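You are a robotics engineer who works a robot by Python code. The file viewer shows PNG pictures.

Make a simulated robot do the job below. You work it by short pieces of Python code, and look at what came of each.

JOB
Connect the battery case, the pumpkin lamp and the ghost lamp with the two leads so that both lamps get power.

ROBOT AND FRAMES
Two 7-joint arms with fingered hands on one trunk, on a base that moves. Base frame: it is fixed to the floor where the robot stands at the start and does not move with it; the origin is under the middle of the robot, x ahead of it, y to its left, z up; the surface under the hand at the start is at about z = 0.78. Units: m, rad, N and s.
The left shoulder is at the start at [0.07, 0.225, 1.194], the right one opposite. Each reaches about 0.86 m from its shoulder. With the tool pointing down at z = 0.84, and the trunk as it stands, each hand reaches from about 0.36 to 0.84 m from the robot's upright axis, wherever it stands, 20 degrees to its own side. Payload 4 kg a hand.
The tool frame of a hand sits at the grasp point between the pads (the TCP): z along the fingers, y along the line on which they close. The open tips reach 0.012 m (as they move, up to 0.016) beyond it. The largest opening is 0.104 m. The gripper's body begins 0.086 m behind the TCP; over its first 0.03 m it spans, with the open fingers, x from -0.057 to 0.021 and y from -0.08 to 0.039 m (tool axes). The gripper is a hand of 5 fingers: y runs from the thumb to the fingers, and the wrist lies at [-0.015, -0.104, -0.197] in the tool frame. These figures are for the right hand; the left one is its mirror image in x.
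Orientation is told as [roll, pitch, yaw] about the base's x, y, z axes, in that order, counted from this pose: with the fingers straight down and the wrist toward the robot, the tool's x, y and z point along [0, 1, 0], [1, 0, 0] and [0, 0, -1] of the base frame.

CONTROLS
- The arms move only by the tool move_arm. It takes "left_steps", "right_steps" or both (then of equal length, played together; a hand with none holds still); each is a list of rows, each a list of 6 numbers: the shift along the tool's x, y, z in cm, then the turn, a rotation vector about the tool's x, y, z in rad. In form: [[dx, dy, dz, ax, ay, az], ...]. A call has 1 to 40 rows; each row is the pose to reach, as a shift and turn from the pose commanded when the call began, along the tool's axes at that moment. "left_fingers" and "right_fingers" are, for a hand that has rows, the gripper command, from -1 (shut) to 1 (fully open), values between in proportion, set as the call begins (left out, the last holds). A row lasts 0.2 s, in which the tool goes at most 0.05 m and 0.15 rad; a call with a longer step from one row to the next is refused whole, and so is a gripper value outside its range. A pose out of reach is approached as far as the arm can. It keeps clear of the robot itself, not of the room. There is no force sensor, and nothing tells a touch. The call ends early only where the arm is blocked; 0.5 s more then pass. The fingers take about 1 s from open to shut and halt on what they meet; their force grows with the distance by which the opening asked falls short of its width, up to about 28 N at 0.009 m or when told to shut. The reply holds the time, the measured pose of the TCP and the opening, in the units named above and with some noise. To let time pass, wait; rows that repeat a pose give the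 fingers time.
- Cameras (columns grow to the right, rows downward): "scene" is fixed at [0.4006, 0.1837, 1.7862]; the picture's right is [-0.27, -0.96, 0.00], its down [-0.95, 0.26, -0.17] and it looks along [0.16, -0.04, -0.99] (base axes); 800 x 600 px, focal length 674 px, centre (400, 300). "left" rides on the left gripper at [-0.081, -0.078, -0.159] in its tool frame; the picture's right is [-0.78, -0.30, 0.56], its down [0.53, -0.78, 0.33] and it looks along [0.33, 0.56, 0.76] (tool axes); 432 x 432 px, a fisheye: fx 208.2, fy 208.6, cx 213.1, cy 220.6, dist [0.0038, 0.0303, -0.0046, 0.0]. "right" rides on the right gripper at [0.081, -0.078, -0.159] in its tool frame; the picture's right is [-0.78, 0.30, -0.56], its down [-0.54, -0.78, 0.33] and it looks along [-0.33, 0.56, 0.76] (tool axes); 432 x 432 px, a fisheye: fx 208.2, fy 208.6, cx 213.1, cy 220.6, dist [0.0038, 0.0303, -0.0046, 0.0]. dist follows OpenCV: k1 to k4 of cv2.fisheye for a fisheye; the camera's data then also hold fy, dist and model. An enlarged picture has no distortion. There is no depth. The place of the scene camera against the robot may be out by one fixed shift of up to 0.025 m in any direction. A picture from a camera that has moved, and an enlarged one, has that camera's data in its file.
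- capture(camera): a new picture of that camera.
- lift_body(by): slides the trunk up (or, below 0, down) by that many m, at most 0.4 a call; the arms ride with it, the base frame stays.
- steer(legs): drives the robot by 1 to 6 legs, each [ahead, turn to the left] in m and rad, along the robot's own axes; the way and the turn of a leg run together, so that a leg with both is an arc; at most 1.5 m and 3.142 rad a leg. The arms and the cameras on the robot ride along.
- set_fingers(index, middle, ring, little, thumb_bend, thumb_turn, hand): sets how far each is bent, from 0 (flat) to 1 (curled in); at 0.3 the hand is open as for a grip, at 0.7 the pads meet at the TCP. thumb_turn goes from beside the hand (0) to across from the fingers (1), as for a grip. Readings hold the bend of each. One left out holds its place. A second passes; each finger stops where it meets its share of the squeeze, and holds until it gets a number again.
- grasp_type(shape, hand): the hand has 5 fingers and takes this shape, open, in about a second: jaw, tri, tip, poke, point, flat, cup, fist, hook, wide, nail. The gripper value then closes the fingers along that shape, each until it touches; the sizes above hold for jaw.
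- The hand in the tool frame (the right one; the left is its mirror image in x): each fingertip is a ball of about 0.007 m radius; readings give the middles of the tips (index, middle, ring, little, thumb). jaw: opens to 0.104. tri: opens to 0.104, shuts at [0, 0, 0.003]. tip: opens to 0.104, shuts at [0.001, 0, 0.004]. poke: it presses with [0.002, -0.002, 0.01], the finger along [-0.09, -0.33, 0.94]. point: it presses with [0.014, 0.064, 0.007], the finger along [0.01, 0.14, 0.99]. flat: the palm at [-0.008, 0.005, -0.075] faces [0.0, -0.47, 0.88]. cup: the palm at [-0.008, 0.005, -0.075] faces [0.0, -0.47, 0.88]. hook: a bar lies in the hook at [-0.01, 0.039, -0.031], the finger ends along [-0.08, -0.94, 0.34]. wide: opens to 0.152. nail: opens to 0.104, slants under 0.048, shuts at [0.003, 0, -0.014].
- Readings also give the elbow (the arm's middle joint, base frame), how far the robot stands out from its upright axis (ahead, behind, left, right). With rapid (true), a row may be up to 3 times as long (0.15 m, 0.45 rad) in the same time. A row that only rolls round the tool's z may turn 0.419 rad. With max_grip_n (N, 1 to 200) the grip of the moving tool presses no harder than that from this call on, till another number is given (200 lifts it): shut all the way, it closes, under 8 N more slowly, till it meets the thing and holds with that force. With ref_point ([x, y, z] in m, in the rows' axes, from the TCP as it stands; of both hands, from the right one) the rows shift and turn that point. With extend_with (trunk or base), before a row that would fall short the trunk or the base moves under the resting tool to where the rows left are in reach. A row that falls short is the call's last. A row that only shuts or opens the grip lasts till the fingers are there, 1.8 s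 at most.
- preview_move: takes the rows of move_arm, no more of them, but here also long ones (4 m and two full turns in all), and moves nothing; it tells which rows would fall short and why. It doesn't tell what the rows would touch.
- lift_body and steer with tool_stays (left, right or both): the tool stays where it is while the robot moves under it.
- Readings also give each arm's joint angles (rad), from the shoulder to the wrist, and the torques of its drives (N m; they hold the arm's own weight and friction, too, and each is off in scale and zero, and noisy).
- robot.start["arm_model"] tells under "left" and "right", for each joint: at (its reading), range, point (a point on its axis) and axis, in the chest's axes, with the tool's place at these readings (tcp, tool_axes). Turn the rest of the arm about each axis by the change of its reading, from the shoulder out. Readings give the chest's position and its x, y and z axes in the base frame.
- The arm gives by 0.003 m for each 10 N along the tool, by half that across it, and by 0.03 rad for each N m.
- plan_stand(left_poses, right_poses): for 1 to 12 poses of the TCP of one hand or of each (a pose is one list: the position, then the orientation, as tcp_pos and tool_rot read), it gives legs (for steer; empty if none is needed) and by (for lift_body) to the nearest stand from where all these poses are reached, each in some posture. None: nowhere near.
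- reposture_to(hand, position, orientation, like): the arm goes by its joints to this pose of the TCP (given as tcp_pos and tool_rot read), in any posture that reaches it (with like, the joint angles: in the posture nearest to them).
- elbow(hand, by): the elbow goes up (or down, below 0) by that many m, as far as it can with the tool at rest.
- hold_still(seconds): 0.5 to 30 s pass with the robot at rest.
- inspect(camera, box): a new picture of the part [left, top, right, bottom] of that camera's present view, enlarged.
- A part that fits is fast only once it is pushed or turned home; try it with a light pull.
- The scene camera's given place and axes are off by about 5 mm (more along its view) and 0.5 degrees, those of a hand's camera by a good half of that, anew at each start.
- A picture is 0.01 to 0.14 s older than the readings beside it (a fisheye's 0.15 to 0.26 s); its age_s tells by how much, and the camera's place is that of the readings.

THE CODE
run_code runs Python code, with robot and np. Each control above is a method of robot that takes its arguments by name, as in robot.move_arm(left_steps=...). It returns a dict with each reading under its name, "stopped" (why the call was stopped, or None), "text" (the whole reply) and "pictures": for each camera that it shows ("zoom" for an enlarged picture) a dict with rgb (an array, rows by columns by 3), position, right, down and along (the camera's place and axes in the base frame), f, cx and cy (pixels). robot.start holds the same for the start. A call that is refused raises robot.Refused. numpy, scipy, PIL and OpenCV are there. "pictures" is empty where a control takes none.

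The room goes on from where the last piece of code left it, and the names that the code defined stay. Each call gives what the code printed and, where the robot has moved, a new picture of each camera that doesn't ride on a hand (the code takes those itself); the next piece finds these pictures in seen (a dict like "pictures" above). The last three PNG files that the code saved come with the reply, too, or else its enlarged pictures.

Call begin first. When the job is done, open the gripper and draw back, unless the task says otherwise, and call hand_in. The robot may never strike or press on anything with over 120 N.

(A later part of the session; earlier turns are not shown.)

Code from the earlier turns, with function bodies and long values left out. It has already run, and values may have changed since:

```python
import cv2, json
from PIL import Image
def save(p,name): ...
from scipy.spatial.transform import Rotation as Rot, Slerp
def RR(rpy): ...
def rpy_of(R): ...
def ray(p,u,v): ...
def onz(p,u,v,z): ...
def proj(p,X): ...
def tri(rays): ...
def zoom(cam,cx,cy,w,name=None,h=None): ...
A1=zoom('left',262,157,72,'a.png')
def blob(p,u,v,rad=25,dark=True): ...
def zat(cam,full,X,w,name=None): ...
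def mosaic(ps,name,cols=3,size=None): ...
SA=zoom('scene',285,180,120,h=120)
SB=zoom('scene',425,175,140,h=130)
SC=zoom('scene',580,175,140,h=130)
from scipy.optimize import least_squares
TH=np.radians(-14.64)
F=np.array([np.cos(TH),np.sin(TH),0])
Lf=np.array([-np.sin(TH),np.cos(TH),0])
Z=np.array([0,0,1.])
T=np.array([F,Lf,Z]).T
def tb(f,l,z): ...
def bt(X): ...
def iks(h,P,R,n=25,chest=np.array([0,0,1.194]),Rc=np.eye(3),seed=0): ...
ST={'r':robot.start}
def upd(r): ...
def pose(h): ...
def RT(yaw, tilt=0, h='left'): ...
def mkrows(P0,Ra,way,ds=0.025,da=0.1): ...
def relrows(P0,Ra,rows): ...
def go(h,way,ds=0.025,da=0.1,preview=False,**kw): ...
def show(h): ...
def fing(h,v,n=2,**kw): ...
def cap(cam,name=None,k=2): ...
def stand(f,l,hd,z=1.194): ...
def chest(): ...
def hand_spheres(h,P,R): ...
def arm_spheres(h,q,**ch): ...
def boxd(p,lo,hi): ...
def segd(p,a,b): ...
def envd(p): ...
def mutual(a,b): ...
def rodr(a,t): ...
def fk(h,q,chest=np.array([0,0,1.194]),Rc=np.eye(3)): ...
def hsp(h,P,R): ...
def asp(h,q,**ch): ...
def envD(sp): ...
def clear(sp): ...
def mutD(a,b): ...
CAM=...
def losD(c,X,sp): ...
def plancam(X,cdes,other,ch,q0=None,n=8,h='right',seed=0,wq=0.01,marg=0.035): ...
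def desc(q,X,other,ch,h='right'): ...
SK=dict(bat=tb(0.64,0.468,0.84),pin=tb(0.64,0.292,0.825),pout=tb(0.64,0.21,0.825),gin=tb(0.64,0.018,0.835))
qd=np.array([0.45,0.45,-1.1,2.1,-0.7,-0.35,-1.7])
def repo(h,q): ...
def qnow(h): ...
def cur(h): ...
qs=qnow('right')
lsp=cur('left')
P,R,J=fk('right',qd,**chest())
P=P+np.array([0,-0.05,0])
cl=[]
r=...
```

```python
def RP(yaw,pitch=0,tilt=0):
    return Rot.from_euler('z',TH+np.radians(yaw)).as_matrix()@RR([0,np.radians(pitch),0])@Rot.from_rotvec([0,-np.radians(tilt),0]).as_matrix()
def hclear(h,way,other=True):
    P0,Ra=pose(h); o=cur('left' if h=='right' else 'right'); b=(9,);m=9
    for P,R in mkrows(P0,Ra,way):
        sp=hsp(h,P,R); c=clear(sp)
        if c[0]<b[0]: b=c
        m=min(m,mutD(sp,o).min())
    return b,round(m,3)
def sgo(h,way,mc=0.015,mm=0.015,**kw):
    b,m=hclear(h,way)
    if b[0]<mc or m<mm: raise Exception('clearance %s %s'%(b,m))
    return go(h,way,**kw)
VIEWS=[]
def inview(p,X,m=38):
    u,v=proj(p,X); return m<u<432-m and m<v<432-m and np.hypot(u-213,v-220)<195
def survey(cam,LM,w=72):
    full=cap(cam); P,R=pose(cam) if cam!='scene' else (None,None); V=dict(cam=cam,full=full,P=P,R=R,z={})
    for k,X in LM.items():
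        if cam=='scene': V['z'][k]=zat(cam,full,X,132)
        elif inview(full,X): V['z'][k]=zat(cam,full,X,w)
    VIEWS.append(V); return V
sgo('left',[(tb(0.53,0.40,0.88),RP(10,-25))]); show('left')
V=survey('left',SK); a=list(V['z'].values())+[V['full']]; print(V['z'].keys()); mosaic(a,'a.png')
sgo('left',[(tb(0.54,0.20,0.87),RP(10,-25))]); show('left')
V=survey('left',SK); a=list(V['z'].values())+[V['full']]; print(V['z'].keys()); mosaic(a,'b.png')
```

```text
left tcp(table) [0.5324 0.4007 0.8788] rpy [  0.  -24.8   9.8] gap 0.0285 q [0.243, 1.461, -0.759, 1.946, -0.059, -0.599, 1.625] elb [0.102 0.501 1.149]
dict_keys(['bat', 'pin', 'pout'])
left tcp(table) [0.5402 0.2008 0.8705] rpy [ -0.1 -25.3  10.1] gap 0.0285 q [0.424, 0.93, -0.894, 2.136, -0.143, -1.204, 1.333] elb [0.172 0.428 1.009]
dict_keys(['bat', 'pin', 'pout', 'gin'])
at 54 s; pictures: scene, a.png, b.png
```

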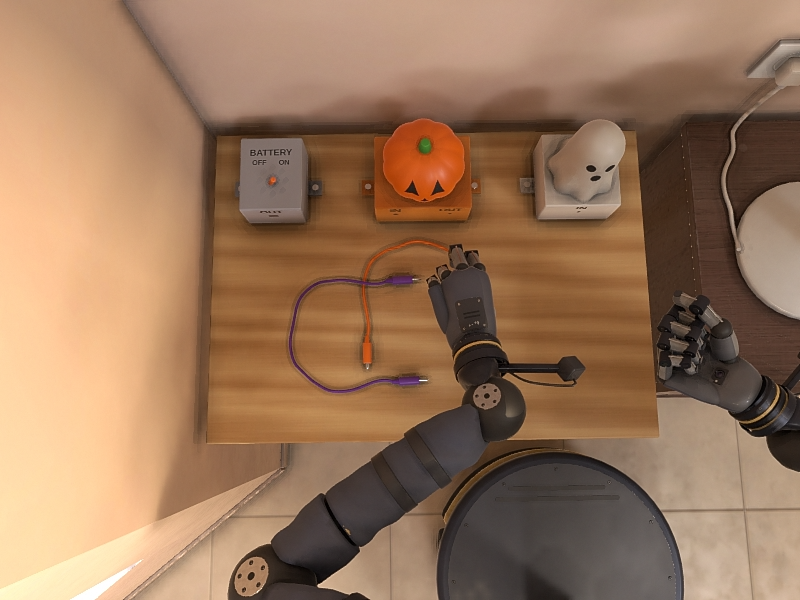

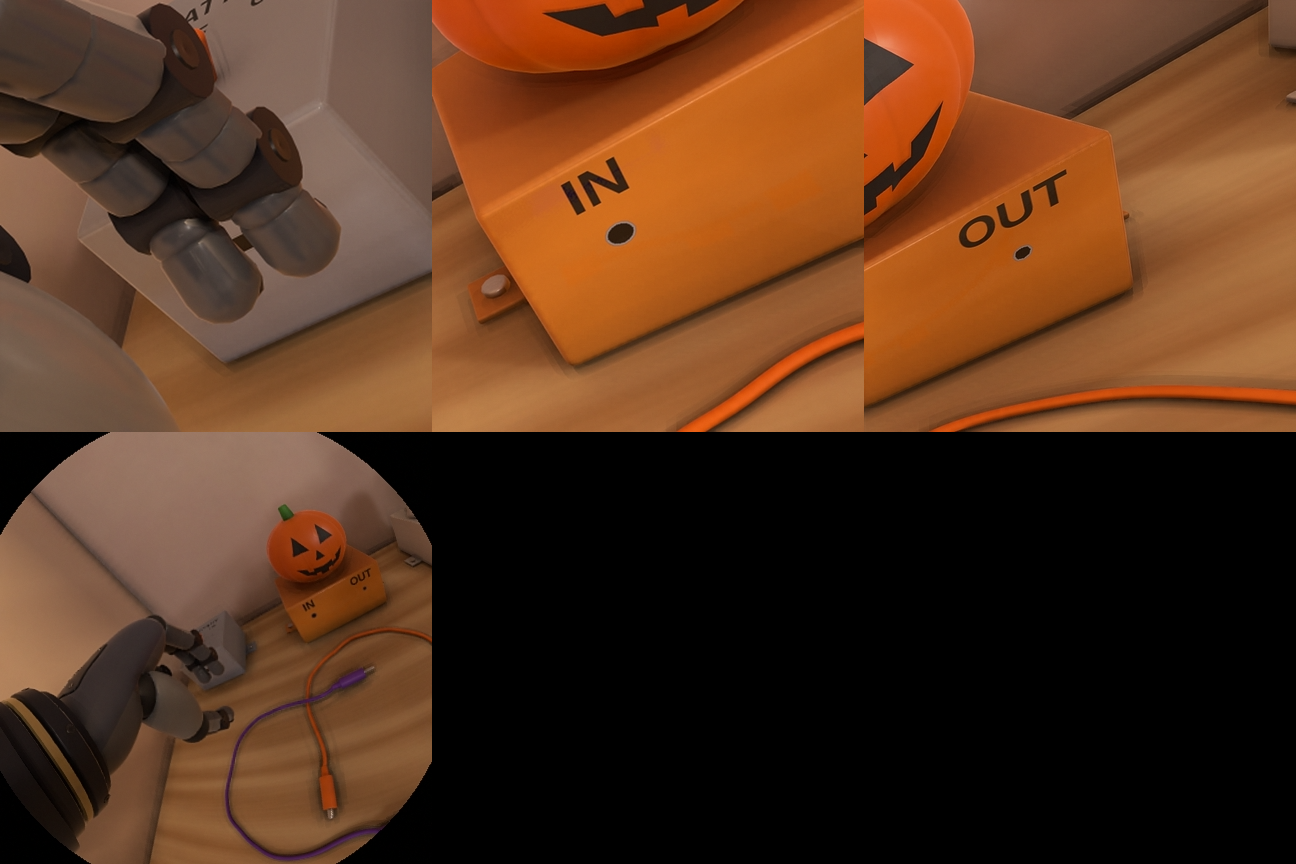

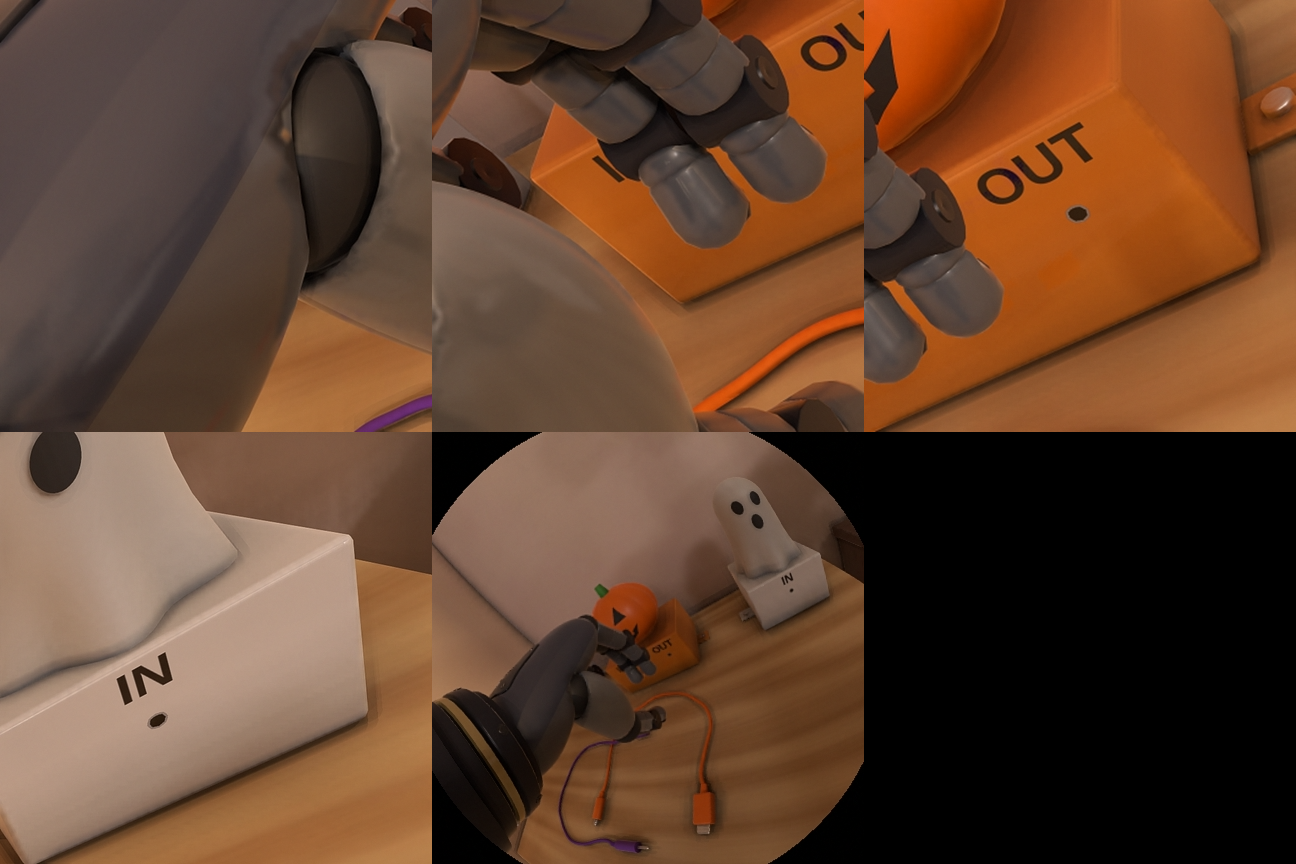

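```python
X,e=tri([ray(VIEWS[0]['z']['pout'],1022-864,253),ray(VIEWS[1]['z']['pout'],1078-864,213)]); print(bt(X),e)
o,d=ray(VIEWS[0]['z']['pin'],621-432,233); f0=bt(X)[0]
def onf(p,u,v,f):
    o,d=ray(p,u,v); return o+d*(f-o@F)/(d@F)
SK['pout']=X; SK['pin']=onf(VIEWS[0]['z']['pin'],621-432,233,f0); SK['gin']=onf(VIEWS[1]['z']['gin'],157,720-432,f0); SK['bat']=onf(A1,216.8,309.3,f0)
for k in SK: print(k,bt(SK[k]))
poses=[((0.55,0.12,0.87),(35,-15,0)),((0.54,0.24,0.88),(55,0,20)),((0.52,0.36,0.88),(55,-10,15)),((0.52,0.46,0.90),(45,-25,0)),((0.50,0.47,0.88),(25,0,0)),((0.50,0.36,0.90),(0,0,0)),((0.48,0.25,0.92),(-20,-10,0)),((0.50,0.34,0.97),(20,-45,0))]
for p,o in poses:
    try:
        sgo('left',[(tb(*p),RP(*o))]); upd(robot.hold_still(seconds=0.5)); show('left'); V=survey('left',SK); print(V['z'].keys())
    except Exception as e: print(p,e)
mosaic([V['full'] for V in VIEWS],'a.png',cols=4)
```

```text
[0.6463 0.2121 0.8204] [0.00010709809563611335, 0.00010709809563612456]
bat [0.6463 0.4707 0.8231]
pin [0.6463 0.2915 0.8214]
pout [0.6463 0.2121 0.8204]
gin [0.6463 0.0227 0.8191]
(0.55, 0.12, 0.87) clearance (0.075, 'pbox', 6) -0.024
left tcp(table) [0.5397 0.2383 0.8793] rpy [-19.9  -0.1  55. ] gap 0.0285 q [0.417, 0.777, -0.574, 2.058, 0.222, -1.632, 1.721] elb [0.188 0.402 0.977]
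dict_keys(['bat', 'pin', 'pout'])
left tcp(table) [0.5185 0.3591 0.8818] rpy [-15.1  -9.7  54.9] gap 0.0285 q [0.232, 1.077, -0.464, 2.065, 0.227, -1.429, 1.71] elb [0.127 0.464 1.038]
dict_keys(['bat', 'pin'])
left tcp(table) [0.5205 0.4628 0.8986] rpy [  0.1 -25.3  45.2] gap 0.0285 q [0.197, 1.265, -0.515, 1.972, 0.063, -1.29, 1.593] elb [0.115 0.486 1.09 ]
dict_keys(['bat'])
left tcp(table) [0.4992 0.4689 0.8811] rpy [ 0.1  0.5 25. ] gap 0.0285 q [0.255, 1.45, -0.504, 1.78, 0.887, -0.911, 0.935] elb [0.105 0.501 1.148]
dict_keys(['bat', 'pin'])
left tcp(table) [0.4989 0.36   0.9012] rpy [0.3 0.  0. ] gap 0.0285 q [0.325, 1.393, -0.508, 1.965, 0.986, -0.916, 0.613] elb [0.111 0.496 1.133]
dict_keys(['bat', 'pin', 'pout'])
left tcp(table) [0.4801 0.2492 0.9201] rpy [ -0.2 -10.3 -19.7] gap 0.0285 q [0.265, 1.388, -0.517, 2.201, 0.88, -0.733, 0.564] elb [0.11  0.495 1.133]
dict_keys(['bat', 'pin', 'pout', 'gin'])
left tcp(table) [0.5021 0.3416 0.9686] rpy [ -0.1 -45.   19.6] gap 0.0285 q [-0.127, 1.363, -0.403, 2.325, -0.468, -1.162, 1.756] elb [0.081 0.497 1.112]
dict_keys(['bat', 'pin', 'pout'])
at 69 s; pictures: scene, a.png
```

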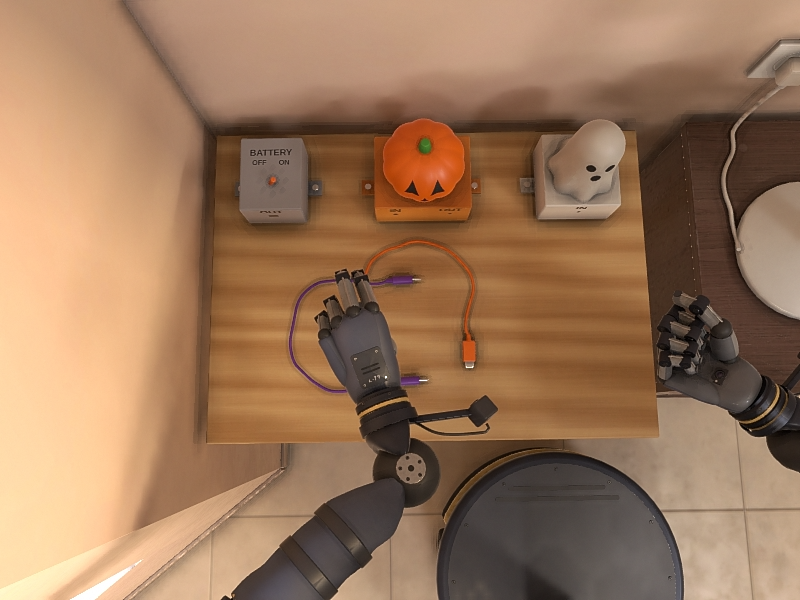

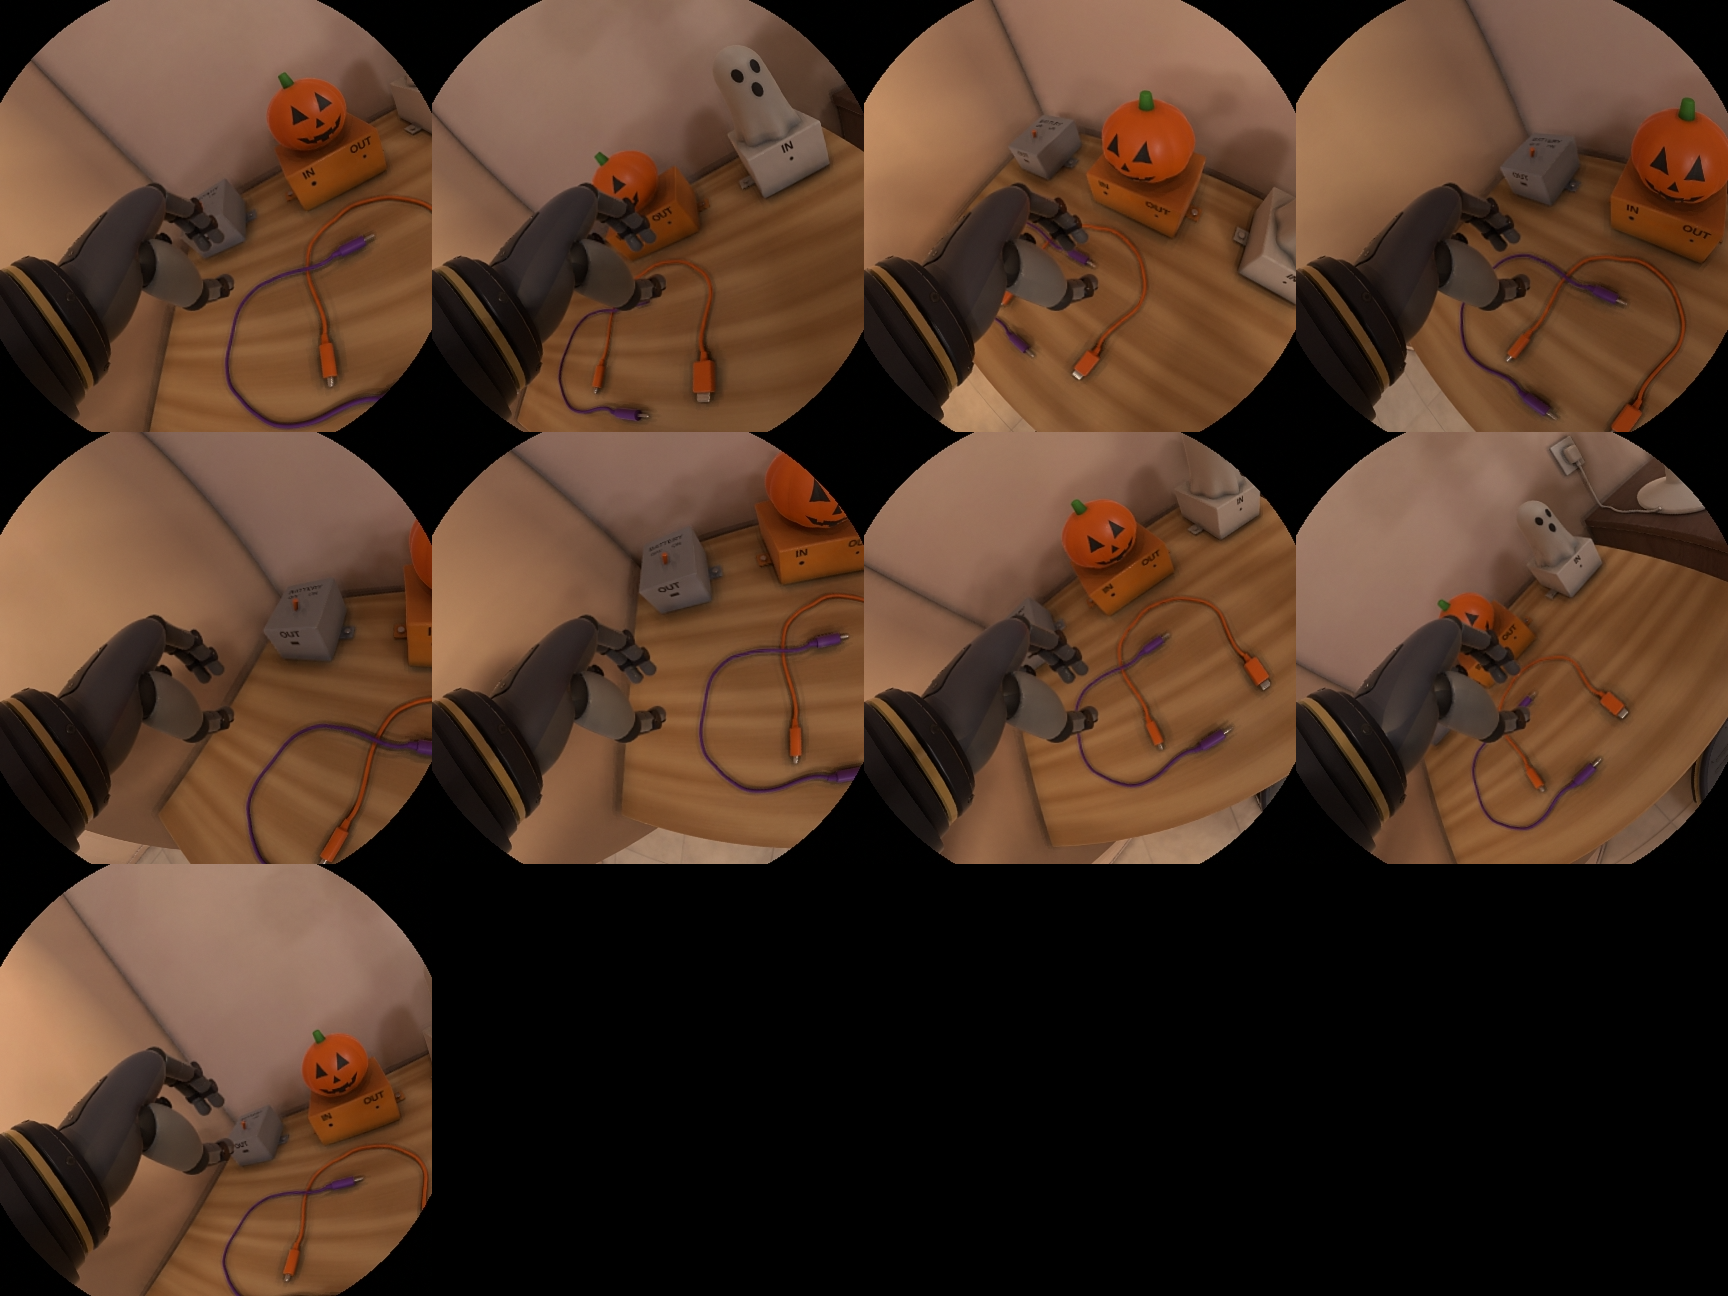

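```python
def Rcam(p): return np.array([p['right'],p['down'],p['along']]).T
for V in VIEWS:
    p=V['full']; print(V['R'].T@(p['position']-V['P']), Rot.from_matrix(CAM['left'][1].T@V['R'].T@Rcam(p)).as_rotvec())
def findsock(p,X,k):
    u,v=proj(p,X); H,W=p['rgb'].shape[:2]
    if not(8<u<W-8 and 8<v<H-8): return None
    g=cv2.GaussianBlur(p['rgb'][:,:,0].astype(np.float32),(0,0),0.7)
    w,hh=dict(bat=(0.0125,0.005),pin=(0.006,0.006),pout=(0.004,0.004),gin=(0.004,0.004))[k]
    a=proj(p,X+Lf*w/2)-proj(p,X-Lf*w/2); b=proj(p,X+Z*hh/2)-proj(p,X-Z*hh/2)
    area=abs(a[0]*b[1]-a[1]*b[0])*(1 if k=='bat' else np.pi/4)
    rad=45; x0,y0=max(0,int(u)-rad),max(0,int(v)-rad); win=g[y0:int(v)+rad,x0:int(u)+rad]
    bg=np.median(win); lo=np.percentile(win,0.3); m=(win<(bg+lo)/2).astype(np.uint8)
    n,lab,st,ce=cv2.connectedComponentsWithStats(m); best=None
    for i in range(1,n):
        if not 0.5*area<st[i,4]<1.8*area: continue
        if st[i,0]==0 or st[i,1]==0 or st[i,0]+st[i,2]>=m.shape[1] or st[i,1]+st[i,3]>=m.shape[0]: continue
        c=ce[i]+[x0,y0]; d=np.linalg.norm(c-[u,v])
        if best is None or d<best[0]: best=(d,c,st[i,4]/area)
    return best
def crop(p,c,r=40,k=2,marks=()):
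    im=cv2.copyMakeBorder(p['rgb'],r,r,r,r,cv2.BORDER_CONSTANT); x,y=int(round(c[0])),int(round(c[1]))
    x=int(np.clip(x,0,p['rgb'].shape[1]-1)); y=int(np.clip(y,0,p['rgb'].shape[0]-1))
    o=cv2.resize(im[y:y+2*r,x:x+2*r],None,fx=k,fy=k,interpolation=cv2.INTER_CUBIC)
    for m,col in marks: cv2.drawMarker(o,(int(round((m[0]-x+r+0.5)*k-0.5)),int(round((m[1]-y+r+0.5)*k-0.5))),col,cv2.MARKER_CROSS,9,1)
    return o
OBS=[];ims=[]
for i,V in enumerate(VIEWS):
    for k,p in V['z'].items():
        b=findsock(p,SK[k],k)
        if b: 
            OBS.append((i,k,b[1])); o=crop(p,b[1],marks=[(b[1],(0,255,0)),(proj(p,SK[k]),(0,200,255))]); cv2.putText(o,'%d %d %s %.2f'%(len(OBS)-1,i,k,b[2]),(2,12),0,0.4,(255,255,255)); ims.append(o)
mosaic(ims,'a.png',cols=6)
```

```text
[-0.0817 -0.0772 -0.1582] [-0.0013 -0.0029  0.0017]
[-0.0808 -0.0788 -0.1578] [0.0003 0.0003 0.0012]
[-0.0801 -0.0761 -0.1592] [-0.0008 -0.0021 -0.0003]
[-0.0798 -0.0781 -0.1579] [ 0.     -0.0016 -0.0005]
[-0.0821 -0.0777 -0.1598] [-0.0027 -0.001   0.0008]
[-0.0813 -0.0759 -0.1598] [-0.0007 -0.0027  0.0002]
[-0.0813 -0.0771 -0.1578] [ 0.0008 -0.0017  0.0025]
[-0.0801 -0.0773 -0.1587] [-0.0002 -0.0002  0.0004]
[-0.0801 -0.0779 -0.1596] [0.0009 0.0003 0.0008]
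at 69 s; pictures: a.png
```

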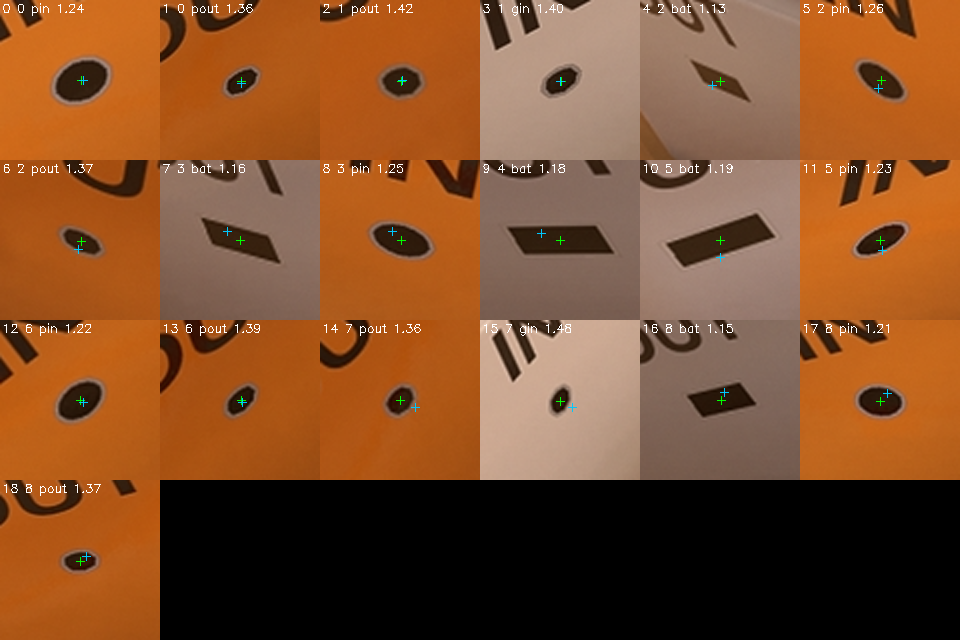

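```python
EXT={'left':np.zeros(6),'right':np.zeros(6),'scene':np.zeros(6)}
def corr(p,e):
    q=dict(p); Rc=Rcam(p); U,_,Vt=np.linalg.svd(Rc); Rc=U@Vt
    q['position']=np.array(p['position'])+Rc@e[:3]; Rn=Rc@Rot.from_rotvec(e[3:]).as_matrix()
    q['right'],q['down'],q['along']=Rn.T; return q
def ba(OBS,keys,cams,vn=None):
    vs=sorted(set(o[0] for o in OBS if VIEWS[o[0]]['cam']!='scene')) if vn else []
    x0=np.r_[np.concatenate([SK[k] for k in keys]),np.concatenate([EXT[c] for c in cams]),np.zeros(6*len(vs))]
    def unp(x):
        S={k:x[3*i:3*i+3] for i,k in enumerate(keys)}; n=3*len(keys); E={c:x[n+6*i:n+6*i+6] for i,c in enumerate(cams)}; n+=6*len(cams)
        return S,E,{v:x[n+6*i:n+6*i+6] for i,v in enumerate(vs)}
    def res(x):
        S,E,D=unp(x); r=[]
        for i,k,c in OBS:
            V=VIEWS[i]; p=corr(V['z'][k],E[V['cam']]+D.get(i,0)); r+=list((proj(p,S[k])-c)/0.4)
        for c in cams: r+=list(E[c]/(np.r_[[0.003]*3,[0.006]*3] if c!='scene' else np.r_[[0.02]*3,[0.01]*3]))
        for v in vs: r+=list(D[v]/vn)
        return np.array(r)
    s=least_squares(res,x0,x_scale=0.001); S,E,D=unp(s.x); cov=np.sqrt(np.diag(np.linalg.inv(s.jac.T@s.jac)))
    print('res px',(s.fun[:2*len(OBS)]*0.4).round(1),'cost',s.cost)
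    for i,k in enumerate(keys): print(k,bt(S[k]),cov[3*i:3*i+3])
    for i,c in enumerate(cams): print(c,E[c],cov[3*len(keys)+6*i:3*len(keys)+6*i+6])
    return S,E,D
S,E,D=ba(OBS,list(SK),['left'])
S,E,D=ba(OBS,list(SK),['left'],vn=np.r_[[0.0005]*3,[0.0015]*3])
for k in range(5):
    r=upd(robot.hold_still(seconds=0.5)); p=cap('left'); print(r['left_tcp_pos'],r['left_tool_rot'],p['position'],p['along'])
```

```text
res px [ 0.5  0.8 -0.5  2.5 -1.7 -2.7 -0.3 -1.5 -0.3 -0.8 -0.4  1.7  0.7  3.  -0.7 -4.1 -1.5 -3.5 -0.4 -1.3  2.2  3.8  1.7  5.  -2.1 -3.2 -2.1 -1.1 -0.6  1.2  0.8
  1.6  2.2  1.   2.2 -1.2  2.2  0.1] cost 489.631811290972
bat [0.6505 0.4711 0.8183] [0.0002 0.0002 0.0003]
pin [0.6484 0.2911 0.8198] [0.0001 0.0001 0.0002]
pout [0.6484 0.2116 0.819 ] [0.0001 0.0001 0.0002]
gin [0.6476 0.0223 0.8194] [0.0006 0.0005 0.0005]
left [-0.0011  0.0003  0.0032  0.0009  0.0107 -0.0052] [0.0003 0.0002 0.0001 0.0007 0.0009 0.0005]
Traceback (most recent call last):
  File "code23", line 26, in <module>
    S,E,D=ba(OBS,list(SK),['left'],vn=np.r_[[0.0005]*3,[0.0015]*3])
          ~~^^^^^^^^^^^^^^^^^^^^^^^^^^^^^^^^^^^^^^^^^^^^^^^^^^^^^^^
  File "code23", line 8, in ba
    vs=sorted(set(o[0] for o in OBS if VIEWS[o[0]]['cam']!='scene')) if vn else []
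                                                                        ^^
ValueError: The truth value of an array with more than one element is ambiguous. Use a.any() or a.all()
at 69 s; pictures: none, as the robot has not moved
```

```python
def ba(OBS,keys,cams,vn=None):
    vs=sorted(set(o[0] for o in OBS if VIEWS[o[0]]['cam']!='scene')) if vn is not None else []
    x0=np.r_[np.concatenate([SK[k] for k in keys]),np.concatenate([EXT[c] for c in cams]),np.zeros(6*len(vs))]
    def unp(x):
        S={k:x[3*i:3*i+3] for i,k in enumerate(keys)}; n=3*len(keys); E={c:x[n+6*i:n+6*i+6] for i,c in enumerate(cams)}; n+=6*len(cams)
        return S,E,{v:x[n+6*i:n+6*i+6] for i,v in enumerate(vs)}
    def res(x):
        S,E,D=unp(x); r=[]
        for i,k,c in OBS:
            V=VIEWS[i]; p=corr(V['z'][k],E[V['cam']]+D.get(i,0)); r+=list((proj(p,S[k])-c)/0.4)
        for c in cams: r+=list(E[c]/(np.r_[[0.003]*3,[0.006]*3] if c!='scene' else np.r_[[0.02]*3,[0.01]*3]))
        for v in vs: r+=list(D[v]/vn)
        return np.array(r)
    s=least_squares(res,x0,x_scale=0.001); S,E,D=unp(s.x); cov=np.sqrt(np.diag(np.linalg.inv(s.jac.T@s.jac)))
    print('res px',(s.fun[:2*len(OBS)]*0.4).round(1),'cost',s.cost)
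    for i,k in enumerate(keys): print(k,bt(S[k]),cov[3*i:3*i+3])
    for i,c in enumerate(cams): print(c,E[c],cov[3*len(keys)+6*i:3*len(keys)+6*i+6])
    return S,E,D
S,E,D=ba(OBS,list(SK),['left'],vn=np.r_[[0.0005]*3,[0.0015]*3])
for k in range(8):
    r=upd(robot.hold_still(seconds=0.5)); p=zat('left',VIEWS[-1]['full'],SK['pin'],72); print(r['left_tcp_pos'],r['left_tool_rot'],p['position'],p['along'],findsock(p,SK['pin'],'pin')[1],p['cx'],p['cy'])
```

```text
res px [-0.   0.1  0.  -0.1 -0.  -0.  -0.  -0.1 -0.1 -0.1  0.  -0.   0.   0.1  0.  -0.  -0.1 -0.1 -0.  -0.   0.   0.   0.   0.1  0.1  0.  -0.2 -0.1 -0.  -0.   0.
  0.1  0.1  0.1  0.  -0.3  0.   0.2] cost 10.159265803862999
bat [0.6493 0.4703 0.8199] [0.0011 0.0009 0.0014]
pin [0.6489 0.2914 0.8195] [0.0008 0.0007 0.0011]
pout [0.6487 0.2118 0.8193] [0.0008 0.0007 0.0011]
gin [0.649  0.0224 0.8188] [0.0019 0.0016 0.0016]
left [ 0.0014 -0.0004  0.0026 -0.0002  0.0017 -0.0039] [0.001  0.0007 0.0008 0.0023 0.0025 0.0021]
[0.5721, 0.2035, 0.9687] [-0.001, -0.785, 0.087] [0.4117 0.1093 1.0266] [ 0.8999  0.411  -0.146 ] [181.916 199.176] -337.1 20.9
[0.5721, 0.2035, 0.9686] [-0.001, -0.785, 0.087] [0.4117 0.1093 1.0266] [ 0.8999  0.411  -0.146 ] [181.9055 199.0236] -337.1 20.9
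[0.5721, 0.2035, 0.9686] [-0.001, -0.785, 0.087] [0.4117 0.1093 1.0266] [ 0.8999  0.411  -0.146 ] [181.8849 198.9722] -337.1 20.9
[0.5721, 0.2035, 0.9686] [-0.001, -0.785, 0.087] [0.4117 0.1093 1.0266] [ 0.8999  0.411  -0.146 ] [181.8849 198.9722] -337.1 20.9
[0.5721, 0.2035, 0.9687] [-0.001, -0.785, 0.087] [0.4117 0.1093 1.0266] [ 0.8998  0.411  -0.146 ] [181.913 198.996] -337.1 20.9
[0.5721, 0.2035, 0.9686] [-0.001, -0.785, 0.087] [0.4117 0.1093 1.0266] [ 0.8999  0.411  -0.146 ] [181.8849 198.9722] -337.1 20.9
[0.5721, 0.2035, 0.9686] [-0.001, -0.785, 0.087] [0.4117 0.1093 1.0266] [ 0.8999  0.411  -0.146 ] [181.8566 198.992 ] -337.1 20.9
[0.5721, 0.2035, 0.9686] [-0.001, -0.785, 0.087] [0.4117 0.1093 1.0266] [ 0.8999  0.411  -0.146 ] [181.8849 198.9722] -337.1 20.9
at 73 s; pictures: scene, 132_zoom.png, 134_zoom.png, 136_zoom.png
```

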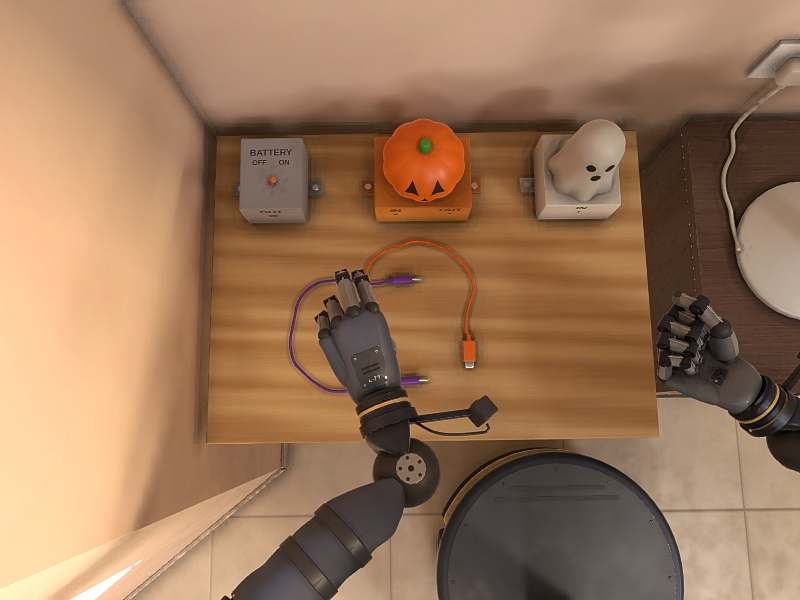

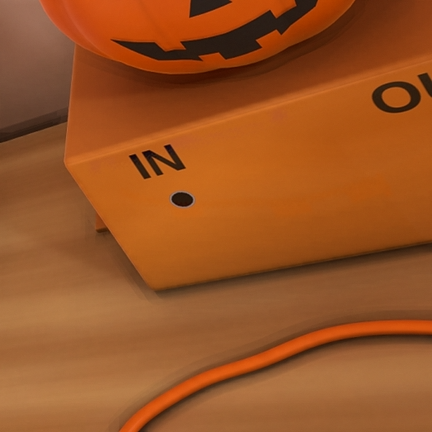

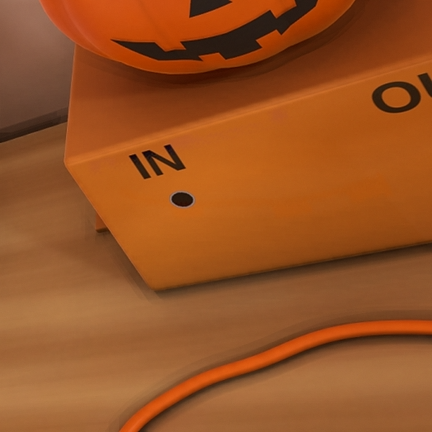

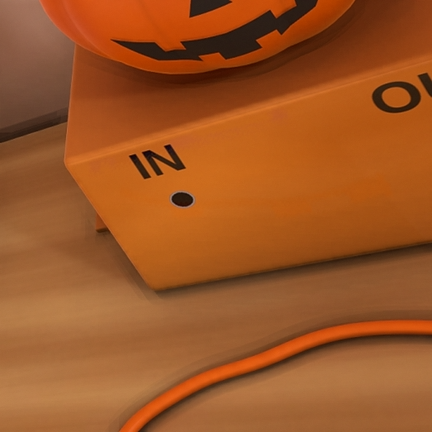

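```python
VIEWS.append(dict(cam='scene',z=dict(bat=SA,pin=SB,pout=SB,gin=SC))); iS=len(VIEWS)-1
OBS+=[(iS,'bat',np.array([341.53,479.22])),(iS,'pin',np.array([264.18,481.07])),(iS,'pout',np.array([514.38,477.93])),(iS,'gin',np.array([392.73,469.85]))]
VN=np.r_[[0.0007]*3,[0.0015]*3]
S,E,D=ba(OBS,list(SK),['left','scene'],vn=VN)
SK.update(S); EXT.update(E)
def C(p,cam): return corr(p,EXT[cam])
PU=zoom('left',335,205,90,'a.png')
SP=zoom('scene',415,325,180,'b.png',h=135)
PL=zoom('left',345,318,72,'c.png')
```

```text
res px [-0.   0.1  0.  -0.1  0.   0.  -0.1 -0.1 -0.1 -0.1  0.1 -0.  -0.   0.1  0.  -0.  -0.  -0.  -0.  -0.  -0.   0.   0.   0.1  0.1  0.  -0.2 -0.1 -0.  -0.   0.1
  0.1  0.1  0.1  0.  -0.3  0.   0.2  0.1 -0.  -0.1  0.1  0.1 -0.   0.  -0. ] cost 8.369247596277344
bat [0.6495 0.4705 0.8197] [0.0012 0.0009 0.0016]
pin [0.6489 0.2913 0.8194] [0.001  0.0008 0.0013]
pout [0.6487 0.2117 0.8192] [0.001  0.0009 0.0013]
gin [0.6481 0.0226 0.8194] [0.0012 0.0014 0.0014]
left [ 0.0014 -0.0004  0.0025 -0.0003  0.0018 -0.0036] [0.0011 0.0008 0.001  0.0025 0.0026 0.0023]
scene [-0.0129 -0.012   0.0167  0.0025  0.0022  0.002 ] [0.0059 0.0089 0.0031 0.009  0.006  0.0023]
at 73 s; pictures: a.png, b.png, c.png
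```

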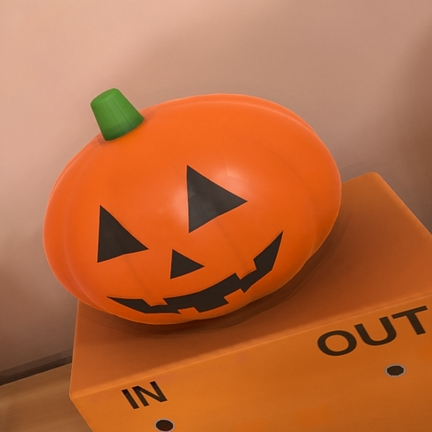

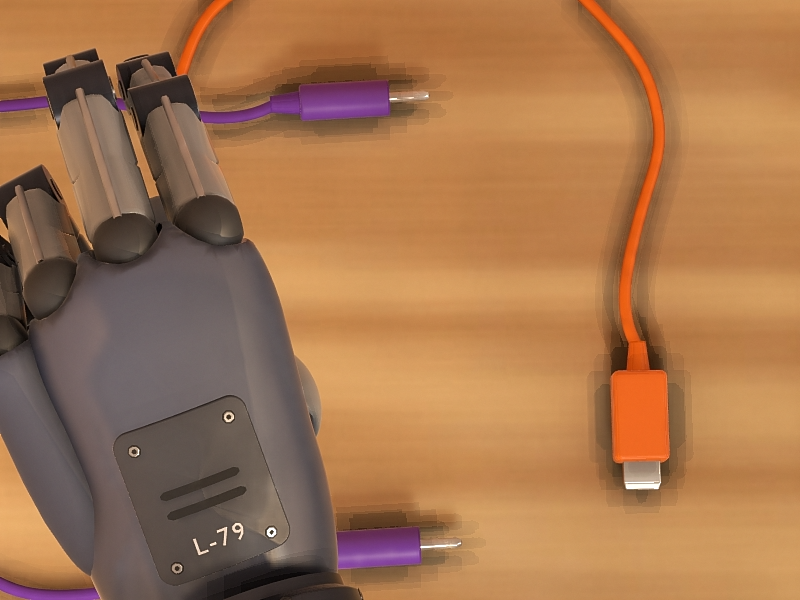

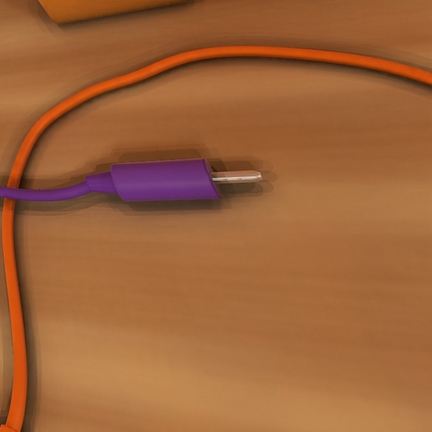

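```python
def t2(*obs):
    X,e=tri([ray(C(p,c),u,v) for p,c,u,v in obs]); return bt(X),np.round(e,4)
print('nose top',t2((SB,'scene',398,408),(PU,'left',173,250)))
print('eyeL top',t2((SB,'scene',343,321),(PU,'left',101,205)),'eyeR top',t2((SB,'scene',459,320),(PU,'left',188,165)))
print('stem',t2((SB,'scene',402,148),(PU,'left',106,96)))
print('box front-left top',t2((SB,'scene',170,452),(PU,'left',71,394)))
print('tip',t2((SP,'scene',429,96),(PL,'left',262,176)))
print('body front',t2((SP,'scene',389,98),(PL,'left',212,178)))
print('relief end',t2((SP,'scene',271,104),(PL,'left',87,184)))
cS=C(SP,'scene')
for n,uv in dict(tip=(429,96),bf=(389,98),br=(300,102),rel=(271,104),tip2=(461,543),bf2=(420,545),usbF=(641,461),usbR=(639,371),usbT=(643,486),usbl=(612,415),usbr=(669,415)).items(): print(n,bt(onz(cS,*uv,0.786)))
```

```text
nose top (array([0.646 , 0.2521, 0.8987]), array([0.0004, 0.0004]))
eyeL top (array([0.6648, 0.2684, 0.921 ]), array([0.0005, 0.0005])) eyeR top (array([0.6646, 0.2351, 0.9209]), array([0.0004, 0.0004]))
stem (array([0.7039, 0.2514, 0.9521]), array([0., 0.]))
box front-left top (array([0.6501, 0.3202, 0.8477]), array([0., 0.]))
tip (array([0.5576, 0.2548, 0.7869]), array([0.0007, 0.0007]))
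body front (array([0.5569, 0.2684, 0.7876]), array([0.0008, 0.0008]))
relief end (array([0.555 , 0.3081, 0.789 ]), array([0.001, 0.001]))
tip [0.558  0.2542 0.786 ]
bf [0.5576 0.2676 0.786 ]
br [0.5567 0.2976 0.786 ]
rel [0.5562 0.3073 0.786 ]
tip2 [0.4085 0.2471 0.786 ]
bf2 [0.4081 0.2606 0.786 ]
usbF [0.4343 0.1872 0.786 ]
usbR [0.464  0.1869 0.786 ]
usbT [0.4261 0.1869 0.786 ]
usbl [0.4496 0.1963 0.786 ]
usbr [0.4493 0.1775 0.786 ]
at 73 s; pictures: none, as the robot has not moved
```

```python
Rg=RT(2,8)
sgo('left',[(tb(0.52,0.30,0.90),Rg),(tb(0.5568,0.2878,0.825),Rg)],mc=0.005); upd(robot.hold_still(seconds=0.5)); show('left')
full=cap('left'); p=zat('left',full,tb(0.557,0.275,0.795),72); G1=p
def mark(p,cam,pts,k=2,col=(0,255,0)):
    im=cv2.resize(p['rgb'],None,fx=k,fy=k,interpolation=cv2.INTER_CUBIC); q=C(p,cam)
    for X in pts:
        u,v=proj(q,X); cv2.drawMarker(im,(int(round((u+0.5)*k-0.5)),int(round((v+0.5)*k-0.5))),col,cv2.MARKER_CROSS,9,1)
    return im
def tips(h):
    P,R=pose(h); return [P+R@np.array(t) for t in ST['r'][h+'_fingertips']]
Image.fromarray(mark(p,'left',[tb(0.558,0.2542,0.786),tb(0.5575,0.2676,0.786),tb(0.5565,0.2976,0.786)]+[tips('left')[i] for i in (0,1,4)])).save('a.png')
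```

```text
left tcp(table) [0.5564 0.2877 0.8242] rpy [-8.   0.1  1.9] gap 0.0285 q [0.456, 1.035, -0.651, 1.754, 0.827, -0.923, 0.646] elb [0.165 0.453 1.037]
at 77 s; pictures: scene, a.png
```

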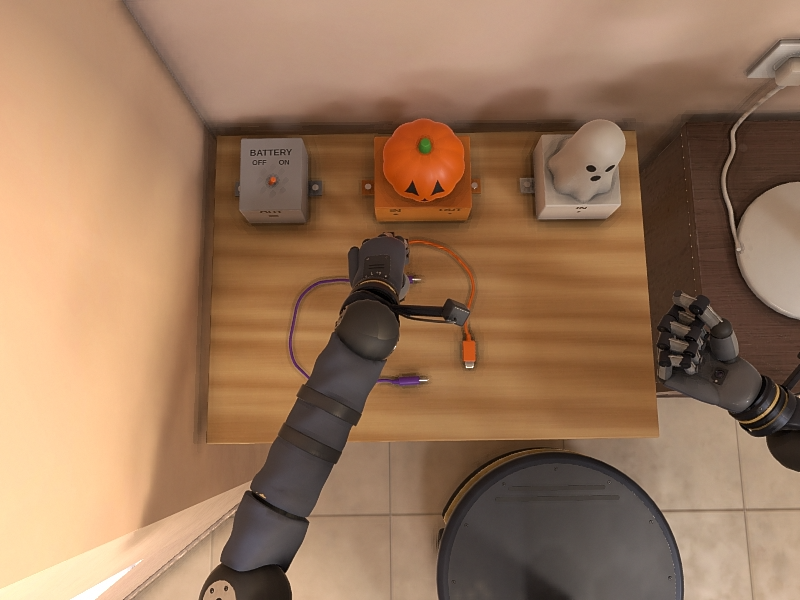

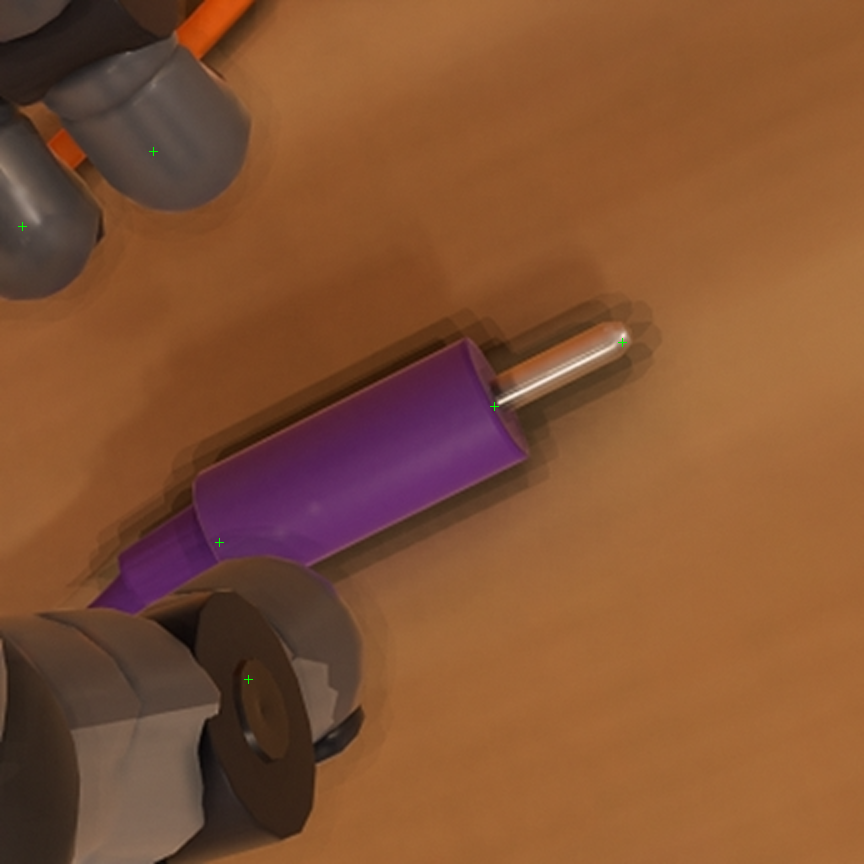

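```python
def camgo(X,cdes,n=4,marg=0.035,other=None,do=True,via=None):
    o=cur('left') if other is None else other
    c,q=plancam(X,cdes,o,chest(),q0=qnow('right'),n=n,wq=0.05,marg=marg)[0]
    print(round(c,4),end=''); desc(q,X,o,chest())
    P,R,_=fk('right',q,**chest()); way=(via or [])+[(P,R)]; print(hclear('right',way))
    if do: sgo('right',way); upd(robot.hold_still(seconds=0.5)); show('right'); print(clear(cur('right')),mutD(cur('right'),cur('left')).min().round(3))
    return P,R
camgo(tb(0.557,0.275,0.787),tb(0.51,0.04,0.875))
RF=cap('right'); p=zat('right',RF,tb(0.557,0.275,0.80),72); mosaic([RF,p],'a.png',cols=2,size=648)
```

```text
0.002   q [ 0.77  0.09 -1.45  1.35 -0.62  0.22 -1.52] cam [0.509 0.039 0.875] tcp [0.45 0.22 0.91] wr [0.41 0.   0.9 ] elb [ 0.31 -0.28  0.96] v [-0.26 -0.47  0.84] (0.042, 'cab', 18) mut 0.035 los 0.045
((0.054, 'table', 5), np.float64(0.035))
right tcp(table) [0.4536 0.2229 0.9124] rpy [-154.1   55.7  105.9] gap 0.096 q [0.787, 0.093, -1.466, 1.354, -0.548, 0.216, -1.567] elb [ 0.308 -0.284  0.961]
(0.041, 'guard', 14) 0.034
at 80 s; pictures: scene, a.png
```

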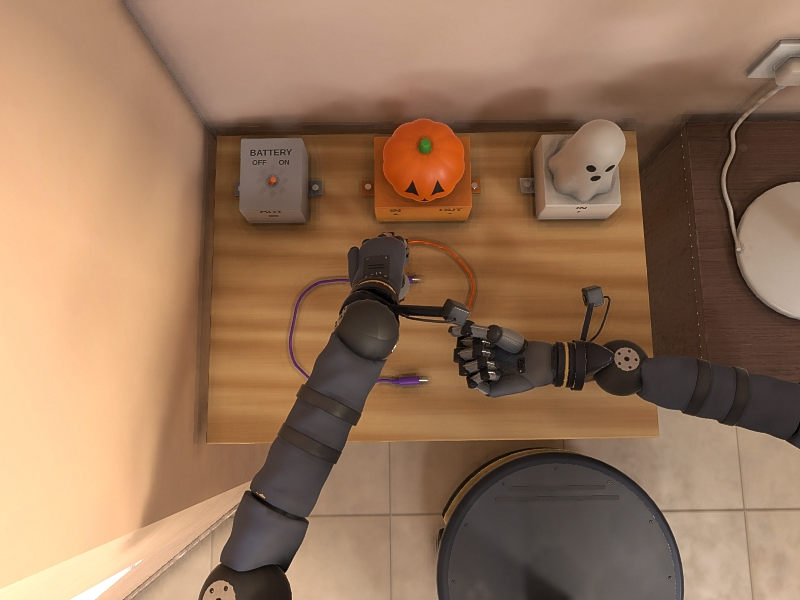

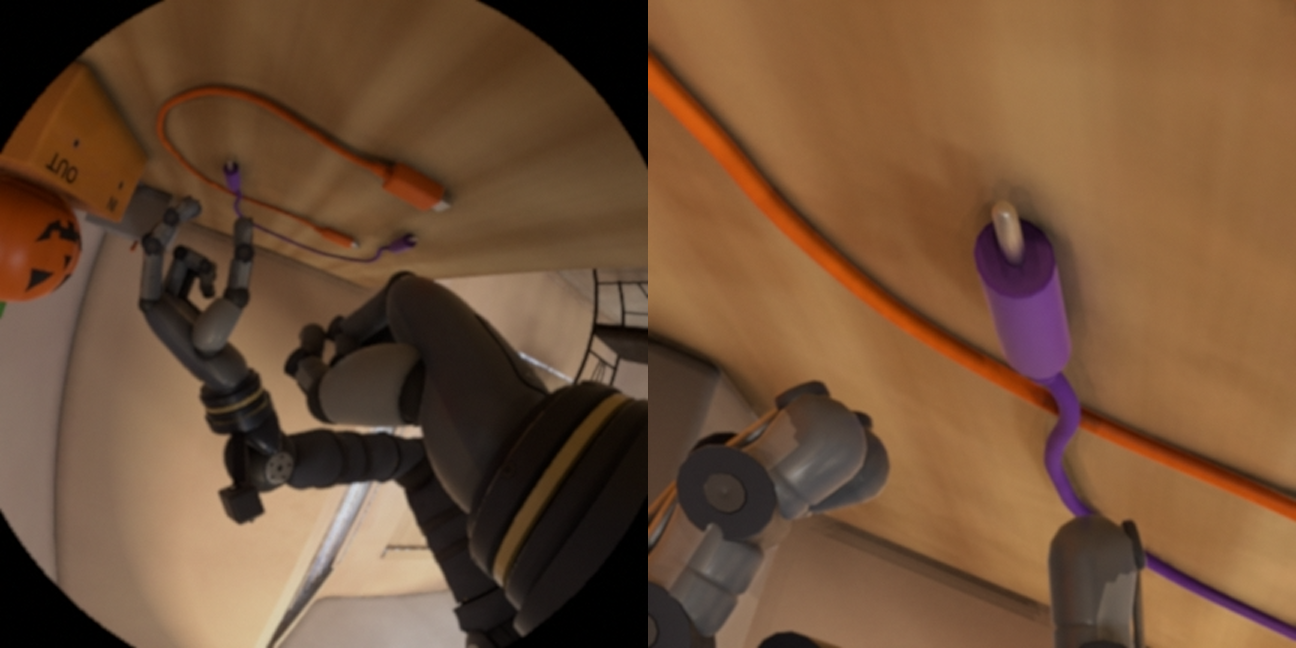

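```python
def rect(p,cam,X,f=2200,n=640,up=None):
    q=C(p,cam); Rc=Rcam(q); a=X-q['position']; a/=np.linalg.norm(a)
    up=Z if up is None else up
    r=np.cross(a,up); r/=np.linalg.norm(r); d=np.cross(a,r); Rn=np.array([r,d,a]).T
    K=np.array([[p['f'],0,p['cx']],[0,p['f'],p['cy']],[0,0,1]]); Kn=np.array([[f,0,n/2],[0,f,n/2],[0,0,1]])
    H=K@Rc.T@Rn@np.linalg.inv(Kn)
    im=cv2.warpPerspective(p['rgb'],H,(n,n),flags=cv2.INTER_CUBIC|cv2.WARP_INVERSE_MAP)
    return dict(rgb=im,position=q['position'],right=r,down=d,along=a,f=f,cx=n/2,cy=n/2)
def look(cam,X,w=None,f=None,n=640,up=None):
    full=cap(cam); w=w or (132 if cam=='scene' else 72)
    u,v=proj(C(full,cam),X)
    if cam!='scene': u=np.clip(u,w/2,432-w/2); v=np.clip(v,w/2,432-w/2)
    p=zoom(cam,u,v,w); 
    if f is None: f=np.linalg.norm(X-full['position'])*n/0.07
    return rect(p,cam,X,f,n,up if up is not None else (F if cam=='scene' else Z))
def mk(p,pts,col=(0,255,0)):
    im=(p['rgb']).copy()
    for X in pts:
        u,v=proj(p,X); cv2.drawMarker(im,(int(round(u)),int(round(v))),col,cv2.MARKER_CROSS,9,1)
    return im
def rel(h,d=(0,0,0),rv=(0,0,0),n=None,ref=None,hold=0,**kw):
    # shift d (m) and turn rv (rad) in table axes, about base point ref
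    P,R=pose(h); d=T@np.array(d,float); rv=T@np.array(rv,float)
    n=n or max(1,int(np.ceil(max(np.linalg.norm(d)/0.01,np.linalg.norm(rv)/0.05))))
    ref=P if ref is None else ref; rows=[]
    for k in range(1,n+1):
        Q=Rot.from_rotvec(rv*k/n).as_matrix(); rows.append((ref+Q@(P-ref)+d*k/n,Q@R))
    rows+=rows[-1:]*hold
    return upd(robot.move_arm(**{h+'_steps':relrows(P,R,rows)},**kw))
fing('left',-0.5)
rel('left',(0.0008,0,-0.030),n=5); show('left'); print(ST['r']['left_fingertips'],ST['r']['left_joint torques'])
X=tb(0.557,0.28,0.79)
mosaic([look('right',X),look('left',X)],'a.png',cols=2)
```

```text
left tcp(table) [0.5575 0.2875 0.7936] rpy [-7.8  0.1  1.9] gap 0.0244 q [0.428, 0.997, -0.668, 1.693, 0.792, -0.864, 0.63] elb [0.168 0.441 1.026]
[[-0.0077, 0.0204, 0.0044], [0.009, 0.0208, 0.0035], [0.025, -0.0067, -0.0543], [0.0366, -0.0082, -0.0607], [0.0007, -0.0205, 0.0028]] [10.26, 8.33, 5.82, 2.95, -0.03, 0.93, 0.02]
at 82 s; pictures: scene, a.png
```

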